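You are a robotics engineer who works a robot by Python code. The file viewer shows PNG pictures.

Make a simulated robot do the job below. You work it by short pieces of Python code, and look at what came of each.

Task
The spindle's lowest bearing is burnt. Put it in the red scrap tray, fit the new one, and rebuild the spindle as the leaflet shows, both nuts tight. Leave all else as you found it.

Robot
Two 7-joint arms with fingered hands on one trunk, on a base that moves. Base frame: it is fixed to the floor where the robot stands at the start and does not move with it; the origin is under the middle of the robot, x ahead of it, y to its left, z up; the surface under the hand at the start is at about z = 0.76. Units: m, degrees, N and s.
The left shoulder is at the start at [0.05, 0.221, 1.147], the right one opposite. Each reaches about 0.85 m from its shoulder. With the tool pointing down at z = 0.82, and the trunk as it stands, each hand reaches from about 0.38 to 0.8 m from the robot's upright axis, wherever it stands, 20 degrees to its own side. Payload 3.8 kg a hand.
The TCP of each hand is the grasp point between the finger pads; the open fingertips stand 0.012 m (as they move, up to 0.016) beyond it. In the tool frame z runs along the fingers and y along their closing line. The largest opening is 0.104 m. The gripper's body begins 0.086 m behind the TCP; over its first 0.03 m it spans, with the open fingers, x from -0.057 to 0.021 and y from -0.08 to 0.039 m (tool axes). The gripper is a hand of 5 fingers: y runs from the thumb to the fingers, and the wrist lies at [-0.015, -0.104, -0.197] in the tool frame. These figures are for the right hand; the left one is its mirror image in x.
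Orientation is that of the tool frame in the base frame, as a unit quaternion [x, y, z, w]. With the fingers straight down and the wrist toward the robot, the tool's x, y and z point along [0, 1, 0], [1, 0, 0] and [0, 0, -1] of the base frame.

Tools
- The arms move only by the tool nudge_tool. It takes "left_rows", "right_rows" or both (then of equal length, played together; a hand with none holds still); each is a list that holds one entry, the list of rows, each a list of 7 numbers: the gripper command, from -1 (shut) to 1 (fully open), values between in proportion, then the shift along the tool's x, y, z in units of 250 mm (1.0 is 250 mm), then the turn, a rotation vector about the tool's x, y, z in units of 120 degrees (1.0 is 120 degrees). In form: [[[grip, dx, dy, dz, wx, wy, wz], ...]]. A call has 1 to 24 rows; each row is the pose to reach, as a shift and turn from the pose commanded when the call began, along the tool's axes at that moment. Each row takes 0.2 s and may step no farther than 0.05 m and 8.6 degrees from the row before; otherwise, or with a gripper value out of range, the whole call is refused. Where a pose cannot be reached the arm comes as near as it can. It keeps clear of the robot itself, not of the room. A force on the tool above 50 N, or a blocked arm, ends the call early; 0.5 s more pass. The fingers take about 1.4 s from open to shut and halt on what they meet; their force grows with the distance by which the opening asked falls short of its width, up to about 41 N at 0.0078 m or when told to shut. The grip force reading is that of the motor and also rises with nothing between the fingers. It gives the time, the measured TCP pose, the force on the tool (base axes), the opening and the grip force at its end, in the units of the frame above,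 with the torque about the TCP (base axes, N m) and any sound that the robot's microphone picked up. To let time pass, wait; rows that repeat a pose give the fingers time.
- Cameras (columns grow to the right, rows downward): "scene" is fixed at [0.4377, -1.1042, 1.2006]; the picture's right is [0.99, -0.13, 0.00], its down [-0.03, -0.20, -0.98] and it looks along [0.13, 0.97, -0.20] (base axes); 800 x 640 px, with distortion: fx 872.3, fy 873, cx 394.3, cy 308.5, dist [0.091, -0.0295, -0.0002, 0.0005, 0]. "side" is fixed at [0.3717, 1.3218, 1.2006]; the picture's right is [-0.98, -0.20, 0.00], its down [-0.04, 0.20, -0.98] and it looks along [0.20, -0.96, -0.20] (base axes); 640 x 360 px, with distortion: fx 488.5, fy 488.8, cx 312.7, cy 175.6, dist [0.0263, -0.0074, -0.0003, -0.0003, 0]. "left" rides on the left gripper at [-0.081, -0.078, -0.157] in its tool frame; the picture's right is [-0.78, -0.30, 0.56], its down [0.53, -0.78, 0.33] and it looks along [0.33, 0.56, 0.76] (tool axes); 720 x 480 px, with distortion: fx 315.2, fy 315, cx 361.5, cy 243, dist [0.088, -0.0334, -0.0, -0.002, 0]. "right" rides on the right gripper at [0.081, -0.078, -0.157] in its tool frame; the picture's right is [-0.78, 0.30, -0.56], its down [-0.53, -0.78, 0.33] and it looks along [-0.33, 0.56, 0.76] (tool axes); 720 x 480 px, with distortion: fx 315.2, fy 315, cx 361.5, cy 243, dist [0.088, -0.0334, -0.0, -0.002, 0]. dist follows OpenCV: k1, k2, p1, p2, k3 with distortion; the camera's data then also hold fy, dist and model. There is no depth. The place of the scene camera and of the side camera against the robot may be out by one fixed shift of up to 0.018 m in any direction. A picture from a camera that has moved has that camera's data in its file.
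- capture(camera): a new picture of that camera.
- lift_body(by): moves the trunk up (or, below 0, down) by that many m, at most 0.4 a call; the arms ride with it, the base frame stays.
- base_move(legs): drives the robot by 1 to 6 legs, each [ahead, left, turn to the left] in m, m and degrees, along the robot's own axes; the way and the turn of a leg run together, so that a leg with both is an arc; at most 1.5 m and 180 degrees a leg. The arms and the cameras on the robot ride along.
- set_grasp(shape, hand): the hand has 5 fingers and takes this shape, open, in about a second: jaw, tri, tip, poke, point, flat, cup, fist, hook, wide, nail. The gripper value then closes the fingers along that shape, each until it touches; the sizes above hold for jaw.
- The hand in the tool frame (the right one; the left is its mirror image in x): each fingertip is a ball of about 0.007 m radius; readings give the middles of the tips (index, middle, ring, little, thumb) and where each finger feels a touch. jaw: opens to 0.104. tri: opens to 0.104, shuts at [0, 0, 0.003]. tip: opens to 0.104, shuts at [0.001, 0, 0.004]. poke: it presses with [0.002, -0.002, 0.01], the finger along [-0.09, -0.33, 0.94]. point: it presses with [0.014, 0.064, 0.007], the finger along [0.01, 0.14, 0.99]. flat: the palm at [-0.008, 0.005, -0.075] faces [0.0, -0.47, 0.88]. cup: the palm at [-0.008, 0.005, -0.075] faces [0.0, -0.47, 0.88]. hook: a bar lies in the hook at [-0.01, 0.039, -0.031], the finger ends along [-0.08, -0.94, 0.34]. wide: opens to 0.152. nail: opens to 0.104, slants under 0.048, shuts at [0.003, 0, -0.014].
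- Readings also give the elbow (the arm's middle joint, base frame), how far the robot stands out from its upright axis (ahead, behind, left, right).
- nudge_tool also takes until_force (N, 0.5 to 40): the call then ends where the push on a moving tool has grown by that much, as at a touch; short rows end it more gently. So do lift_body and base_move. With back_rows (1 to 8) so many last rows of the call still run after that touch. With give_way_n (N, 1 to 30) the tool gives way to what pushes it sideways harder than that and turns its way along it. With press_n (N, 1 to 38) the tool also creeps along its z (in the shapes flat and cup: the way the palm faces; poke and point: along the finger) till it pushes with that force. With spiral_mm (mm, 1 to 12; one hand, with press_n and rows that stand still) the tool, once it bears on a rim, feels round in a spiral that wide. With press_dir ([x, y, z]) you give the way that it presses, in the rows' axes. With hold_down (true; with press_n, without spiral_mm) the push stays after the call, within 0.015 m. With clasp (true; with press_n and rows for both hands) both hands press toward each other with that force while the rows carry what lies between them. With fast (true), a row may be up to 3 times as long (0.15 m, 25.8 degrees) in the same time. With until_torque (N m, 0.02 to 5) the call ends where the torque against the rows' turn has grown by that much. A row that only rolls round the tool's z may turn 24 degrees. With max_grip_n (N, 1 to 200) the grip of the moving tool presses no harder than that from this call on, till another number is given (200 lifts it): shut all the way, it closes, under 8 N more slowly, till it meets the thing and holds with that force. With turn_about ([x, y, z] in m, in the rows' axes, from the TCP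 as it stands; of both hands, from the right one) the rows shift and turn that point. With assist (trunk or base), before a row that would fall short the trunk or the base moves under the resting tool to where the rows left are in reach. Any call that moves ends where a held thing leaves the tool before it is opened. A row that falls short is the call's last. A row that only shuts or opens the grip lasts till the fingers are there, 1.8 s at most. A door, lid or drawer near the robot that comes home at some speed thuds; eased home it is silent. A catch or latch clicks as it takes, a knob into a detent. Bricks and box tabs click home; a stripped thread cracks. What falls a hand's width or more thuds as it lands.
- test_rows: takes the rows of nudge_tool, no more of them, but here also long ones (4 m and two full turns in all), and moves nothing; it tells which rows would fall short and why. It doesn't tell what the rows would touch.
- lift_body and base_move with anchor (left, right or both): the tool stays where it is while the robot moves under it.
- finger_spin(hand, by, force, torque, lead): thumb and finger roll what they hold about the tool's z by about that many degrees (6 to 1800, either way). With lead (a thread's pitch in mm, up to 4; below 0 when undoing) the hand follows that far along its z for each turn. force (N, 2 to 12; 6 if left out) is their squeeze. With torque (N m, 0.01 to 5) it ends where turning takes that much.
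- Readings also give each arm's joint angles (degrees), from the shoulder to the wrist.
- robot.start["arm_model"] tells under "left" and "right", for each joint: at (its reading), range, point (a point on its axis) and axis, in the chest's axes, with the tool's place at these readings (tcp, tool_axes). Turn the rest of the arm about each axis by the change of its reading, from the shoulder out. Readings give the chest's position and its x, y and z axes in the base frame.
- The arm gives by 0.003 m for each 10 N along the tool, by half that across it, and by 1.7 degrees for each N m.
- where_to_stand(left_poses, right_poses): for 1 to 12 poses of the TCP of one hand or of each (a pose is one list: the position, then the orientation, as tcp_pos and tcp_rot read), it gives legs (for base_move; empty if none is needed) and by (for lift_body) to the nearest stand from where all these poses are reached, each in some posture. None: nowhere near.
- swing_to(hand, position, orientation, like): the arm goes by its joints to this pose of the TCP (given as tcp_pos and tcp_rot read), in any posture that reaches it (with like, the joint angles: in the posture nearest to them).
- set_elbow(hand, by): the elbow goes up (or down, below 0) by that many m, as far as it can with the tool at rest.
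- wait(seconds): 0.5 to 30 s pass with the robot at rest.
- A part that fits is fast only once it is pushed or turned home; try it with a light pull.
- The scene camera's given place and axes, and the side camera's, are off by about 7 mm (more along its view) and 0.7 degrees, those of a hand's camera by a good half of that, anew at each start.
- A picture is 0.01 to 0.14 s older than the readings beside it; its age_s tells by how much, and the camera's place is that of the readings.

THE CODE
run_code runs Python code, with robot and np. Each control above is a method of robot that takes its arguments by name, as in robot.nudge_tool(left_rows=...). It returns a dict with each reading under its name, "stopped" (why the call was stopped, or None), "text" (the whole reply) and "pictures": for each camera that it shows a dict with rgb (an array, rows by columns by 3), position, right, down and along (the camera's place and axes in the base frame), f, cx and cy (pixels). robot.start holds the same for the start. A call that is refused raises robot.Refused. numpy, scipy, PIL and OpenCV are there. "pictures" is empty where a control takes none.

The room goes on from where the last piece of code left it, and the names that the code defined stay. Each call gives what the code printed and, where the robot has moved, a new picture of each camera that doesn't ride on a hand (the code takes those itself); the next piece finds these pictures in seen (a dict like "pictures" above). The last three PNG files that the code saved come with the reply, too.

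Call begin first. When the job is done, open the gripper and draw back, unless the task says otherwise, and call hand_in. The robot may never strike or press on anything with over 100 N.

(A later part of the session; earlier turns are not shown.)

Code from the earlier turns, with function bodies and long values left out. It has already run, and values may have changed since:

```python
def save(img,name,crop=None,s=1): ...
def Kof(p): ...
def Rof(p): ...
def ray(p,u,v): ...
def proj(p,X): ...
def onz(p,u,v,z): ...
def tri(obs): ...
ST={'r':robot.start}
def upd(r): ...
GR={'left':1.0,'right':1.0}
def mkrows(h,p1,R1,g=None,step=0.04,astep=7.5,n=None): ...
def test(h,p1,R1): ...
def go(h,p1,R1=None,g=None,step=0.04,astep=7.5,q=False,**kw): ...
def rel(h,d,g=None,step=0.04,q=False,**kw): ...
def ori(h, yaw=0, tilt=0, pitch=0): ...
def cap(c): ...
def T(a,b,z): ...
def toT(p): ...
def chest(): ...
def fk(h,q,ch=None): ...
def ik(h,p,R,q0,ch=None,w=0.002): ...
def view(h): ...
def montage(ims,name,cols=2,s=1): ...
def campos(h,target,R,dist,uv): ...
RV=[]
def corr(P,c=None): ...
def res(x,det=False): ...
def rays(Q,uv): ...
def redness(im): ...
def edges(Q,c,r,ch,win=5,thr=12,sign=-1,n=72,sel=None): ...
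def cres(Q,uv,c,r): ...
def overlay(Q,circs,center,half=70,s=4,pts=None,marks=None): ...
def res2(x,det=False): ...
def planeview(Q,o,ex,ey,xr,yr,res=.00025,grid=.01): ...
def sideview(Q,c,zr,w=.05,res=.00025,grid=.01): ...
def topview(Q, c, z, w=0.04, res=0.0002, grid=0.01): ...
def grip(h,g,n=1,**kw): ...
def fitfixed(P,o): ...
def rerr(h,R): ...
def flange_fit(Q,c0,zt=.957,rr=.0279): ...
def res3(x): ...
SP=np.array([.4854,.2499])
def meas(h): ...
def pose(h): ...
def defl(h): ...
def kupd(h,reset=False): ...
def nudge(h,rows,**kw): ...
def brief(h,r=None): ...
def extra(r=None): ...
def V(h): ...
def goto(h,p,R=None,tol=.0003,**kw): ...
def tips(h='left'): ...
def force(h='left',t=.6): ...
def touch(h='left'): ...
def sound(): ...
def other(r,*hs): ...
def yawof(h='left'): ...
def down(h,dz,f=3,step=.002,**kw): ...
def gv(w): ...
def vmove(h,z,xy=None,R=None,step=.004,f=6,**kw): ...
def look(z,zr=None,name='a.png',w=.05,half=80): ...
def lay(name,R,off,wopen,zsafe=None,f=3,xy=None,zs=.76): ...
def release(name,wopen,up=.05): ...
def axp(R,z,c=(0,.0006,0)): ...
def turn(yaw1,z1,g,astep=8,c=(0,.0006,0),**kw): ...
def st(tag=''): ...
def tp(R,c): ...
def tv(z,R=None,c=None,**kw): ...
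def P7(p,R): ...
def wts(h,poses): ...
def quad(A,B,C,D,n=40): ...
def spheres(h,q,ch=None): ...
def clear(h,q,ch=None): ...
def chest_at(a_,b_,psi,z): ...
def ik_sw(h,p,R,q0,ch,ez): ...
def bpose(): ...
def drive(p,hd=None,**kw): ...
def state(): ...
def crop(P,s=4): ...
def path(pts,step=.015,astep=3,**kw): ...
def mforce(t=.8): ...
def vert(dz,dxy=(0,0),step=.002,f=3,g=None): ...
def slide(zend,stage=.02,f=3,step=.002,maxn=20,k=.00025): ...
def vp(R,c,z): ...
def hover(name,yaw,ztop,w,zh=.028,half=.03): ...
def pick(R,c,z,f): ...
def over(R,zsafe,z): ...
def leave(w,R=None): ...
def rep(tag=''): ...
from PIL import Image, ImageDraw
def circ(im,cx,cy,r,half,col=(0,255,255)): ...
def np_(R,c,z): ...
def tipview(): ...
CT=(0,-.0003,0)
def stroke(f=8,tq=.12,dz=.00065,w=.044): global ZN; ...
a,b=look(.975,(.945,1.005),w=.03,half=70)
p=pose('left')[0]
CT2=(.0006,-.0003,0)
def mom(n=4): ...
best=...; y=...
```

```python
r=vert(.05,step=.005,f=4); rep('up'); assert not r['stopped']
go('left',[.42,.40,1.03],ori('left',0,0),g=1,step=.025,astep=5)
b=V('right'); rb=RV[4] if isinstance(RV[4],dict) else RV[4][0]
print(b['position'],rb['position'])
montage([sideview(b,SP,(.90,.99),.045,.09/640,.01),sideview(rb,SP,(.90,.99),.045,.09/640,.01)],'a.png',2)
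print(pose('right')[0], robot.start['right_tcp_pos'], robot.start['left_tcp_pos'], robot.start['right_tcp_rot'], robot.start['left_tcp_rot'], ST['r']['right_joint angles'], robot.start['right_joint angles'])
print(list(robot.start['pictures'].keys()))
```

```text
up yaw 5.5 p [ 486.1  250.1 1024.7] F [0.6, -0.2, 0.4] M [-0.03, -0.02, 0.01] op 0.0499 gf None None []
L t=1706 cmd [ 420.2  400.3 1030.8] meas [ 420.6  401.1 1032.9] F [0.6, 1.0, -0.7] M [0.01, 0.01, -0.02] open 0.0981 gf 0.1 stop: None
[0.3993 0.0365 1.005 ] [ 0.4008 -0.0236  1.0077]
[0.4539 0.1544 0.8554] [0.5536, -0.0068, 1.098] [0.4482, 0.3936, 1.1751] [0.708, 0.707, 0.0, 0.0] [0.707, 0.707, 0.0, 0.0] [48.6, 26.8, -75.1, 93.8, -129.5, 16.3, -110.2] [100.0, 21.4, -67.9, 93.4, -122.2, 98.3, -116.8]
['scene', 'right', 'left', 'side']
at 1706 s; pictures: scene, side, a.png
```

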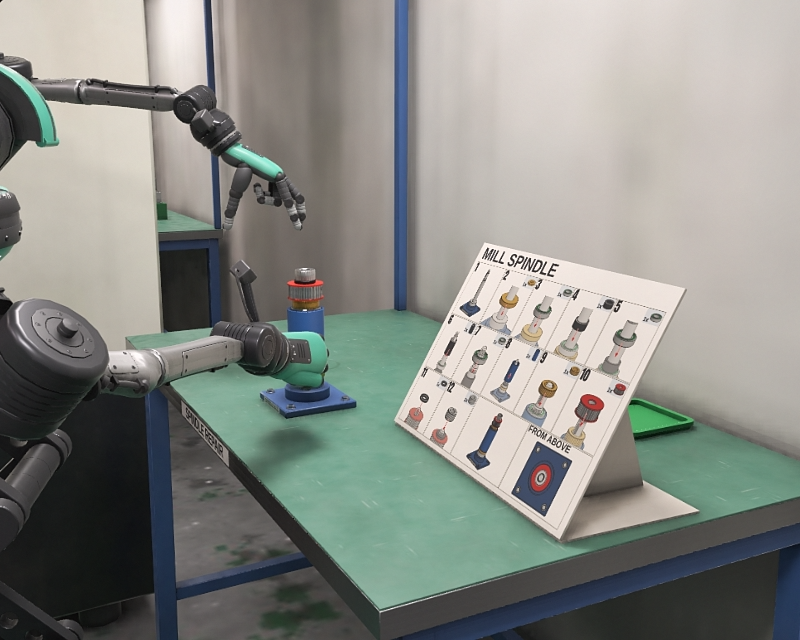

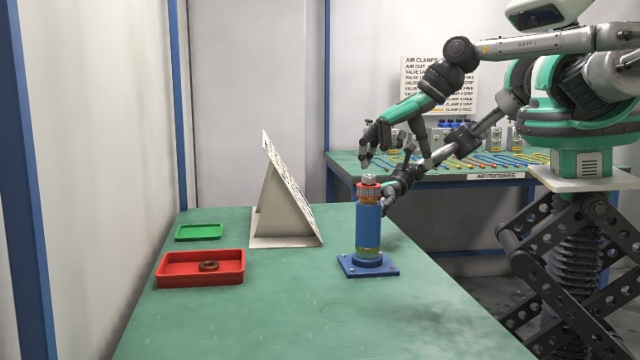

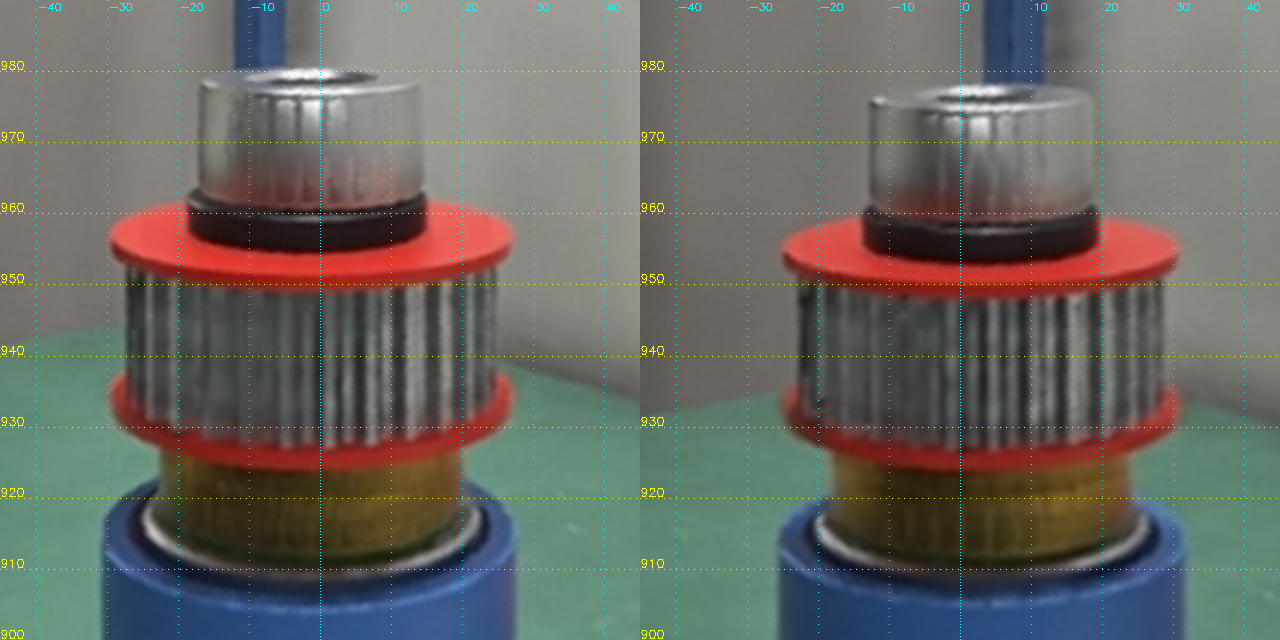

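```python
pr,Rr=pose('right')
print(test('right',[.43,.06,.89],Rr)); print(test('right',[.43,-.04,1.0],Rr))
r=go('right',[.43,.06,.89],Rr,step=.02)
if not r['stopped']: r=go('right',[.43,-.04,1.0],Rr,step=.02)
go('left',[.44,.44,1.10],ori('left',0,0),g=1,step=.025)
s=robot.capture(camera='scene')['pictures']['scene']['rgb']; d=robot.capture(camera='side')['pictures']['side']['rgb']
s0=robot.start['pictures']['scene']['rgb']; d0=robot.start['pictures']['side']['rgb']
def cr(im,x0,y0,x1,y1,k): return np.array(Image.fromarray(np.asarray(im)[y0:y1,x0:x1]).resize(((x1-x0)*k,(y1-y0)*k),Image.BICUBIC))
montage([cr(s,245,255,370,425,4),cr(s0,245,255,370,425,4)],'a.png',2)
montage([cr(d,140,120,420,300,3),cr(d0,140,120,420,300,3)],'b.png',2)
montage([np.asarray(s),np.asarray(s0)],'c.png',2)
```

```text
every row is in reach
right fingertips at the last pose, as now bent (base frame): [[0.438, 0.011, 0.922], [0.438, 0.005, 0.909], [0.438, -0.007, 0.897], [0.44, -0.017, 0.889], [0.45, 0.057, 0.916]]
every row is in reach
right fingertips at the last pose, as now bent (base frame): [[0.438, -0.088, 1.032], [0.438, -0.095, 1.019], [0.438, -0.107, 1.007], [0.44, -0.117, 0.999], [0.45, -0.043, 1.026]]
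R t=1708 cmd [429.3  58.8 888.9] meas [428.7  57.7 887.8] F [-0.2, 1.0, -0.2] M [-0.01, 0.0, -0.01] open 0.0962 gf 0.1 stop: None
R t=1710 cmd [ 431.   -39.8 1000.2] meas [ 432.3  -39.5 1000.6] F [-1.0, -0.1, 0.5] M [0.03, 0.02, 0.02] open 0.0962 gf 0.1 stop: None
L t=1711 cmd [ 439.9  440.2 1099.7] meas [ 439.7  440.6 1099. ] F [0.1, 0.1, -0.2] M [-0.02, -0.01, 0.0] open 0.0981 gf 0.1 stop: None
at 1711 s; pictures: scene, side, a.png, b.png, c.png
```

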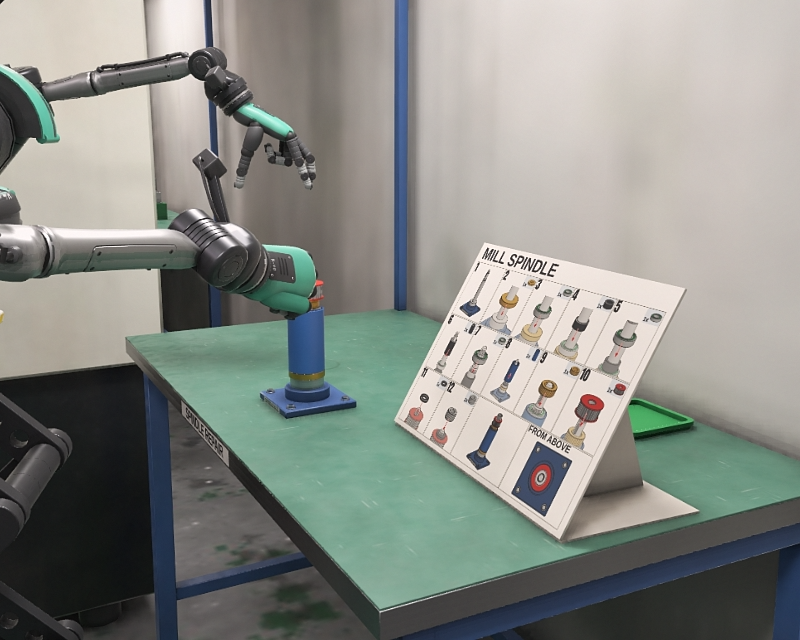

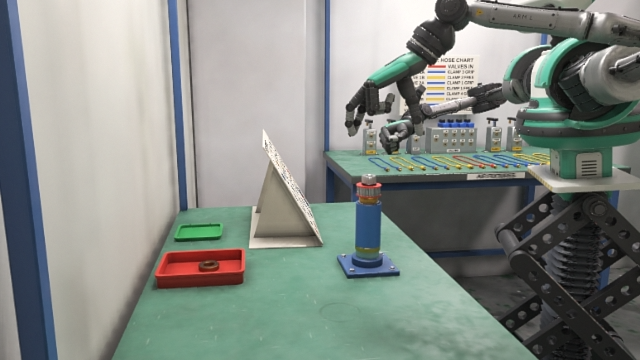

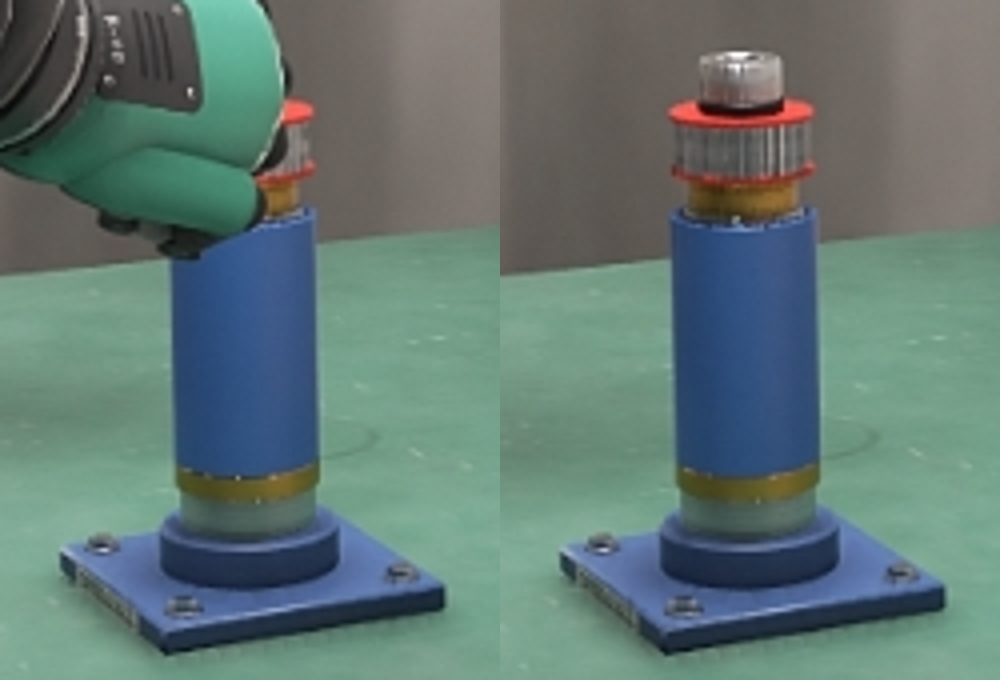

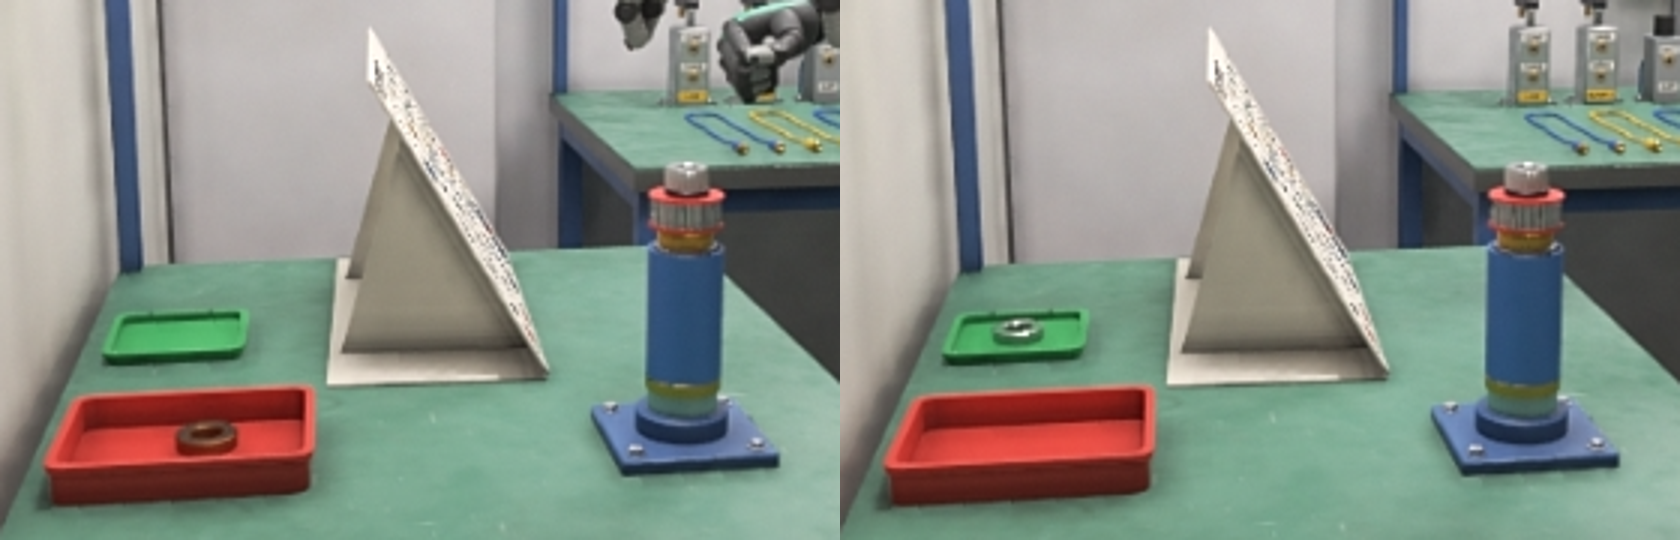

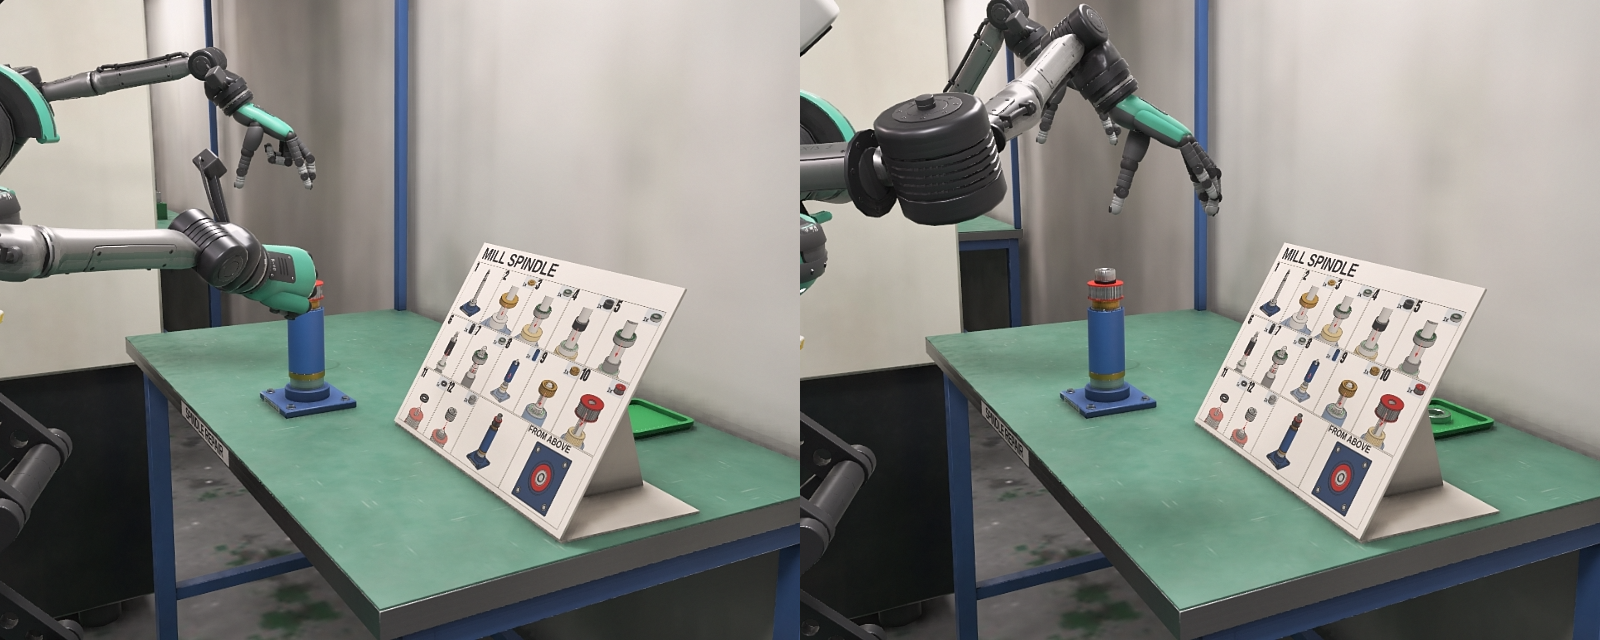

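```python
print(test('right',[.44,-.05,1.09],pose('right')[1]))
go('right',[.44,-.05,1.09],pose('right')[1],step=.02)
for h in ('right','left'):
    r=robot.set_grasp(shape='jaw',hand=h); other(r,h); GR[h]=1; print(h,r['stopped'],r[h+'_opening'],r[h+'_force'])
r=robot.wait(seconds=2)
s=robot.capture(camera='scene')['pictures']['scene']['rgb']
montage([cr(s,275,258,340,325,9),cr(s0,275,258,340,325,9)],'a.png',2)
```

```text
every row is in reach
right fingertips at the last pose, as now bent (base frame): [[0.448, -0.098, 1.123], [0.447, -0.104, 1.109], [0.448, -0.116, 1.098], [0.45, -0.126, 1.089], [0.46, -0.052, 1.117]]
R t=1713 cmd [ 440.2  -50.3 1090.3] meas [ 440.5  -51.  1090.8] F [0.3, 0.1, 0.2] M [0.0, 0.02, 0.0] open 0.0962 gf 0.1 stop: None
right None 0.0932 [-0.4, -0.1, 0.4]
left None 0.0982 [0.6, 0.1, -0.5]
at 1716 s; pictures: scene, side, a.png
```

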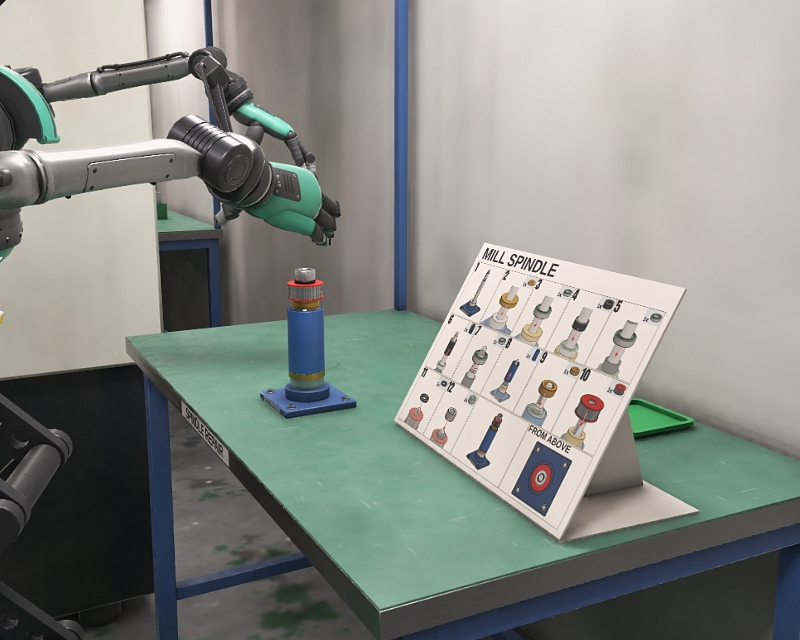

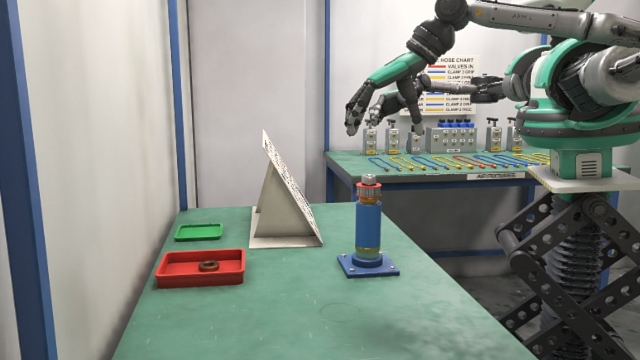

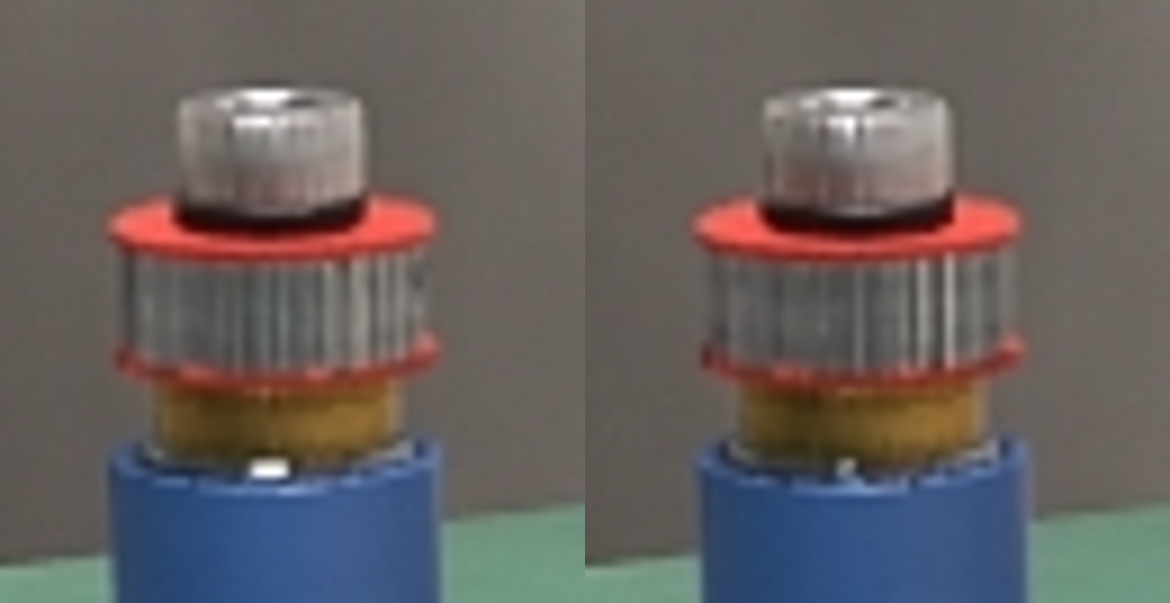

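Request:
hand_in()

```text
Handed in.
```

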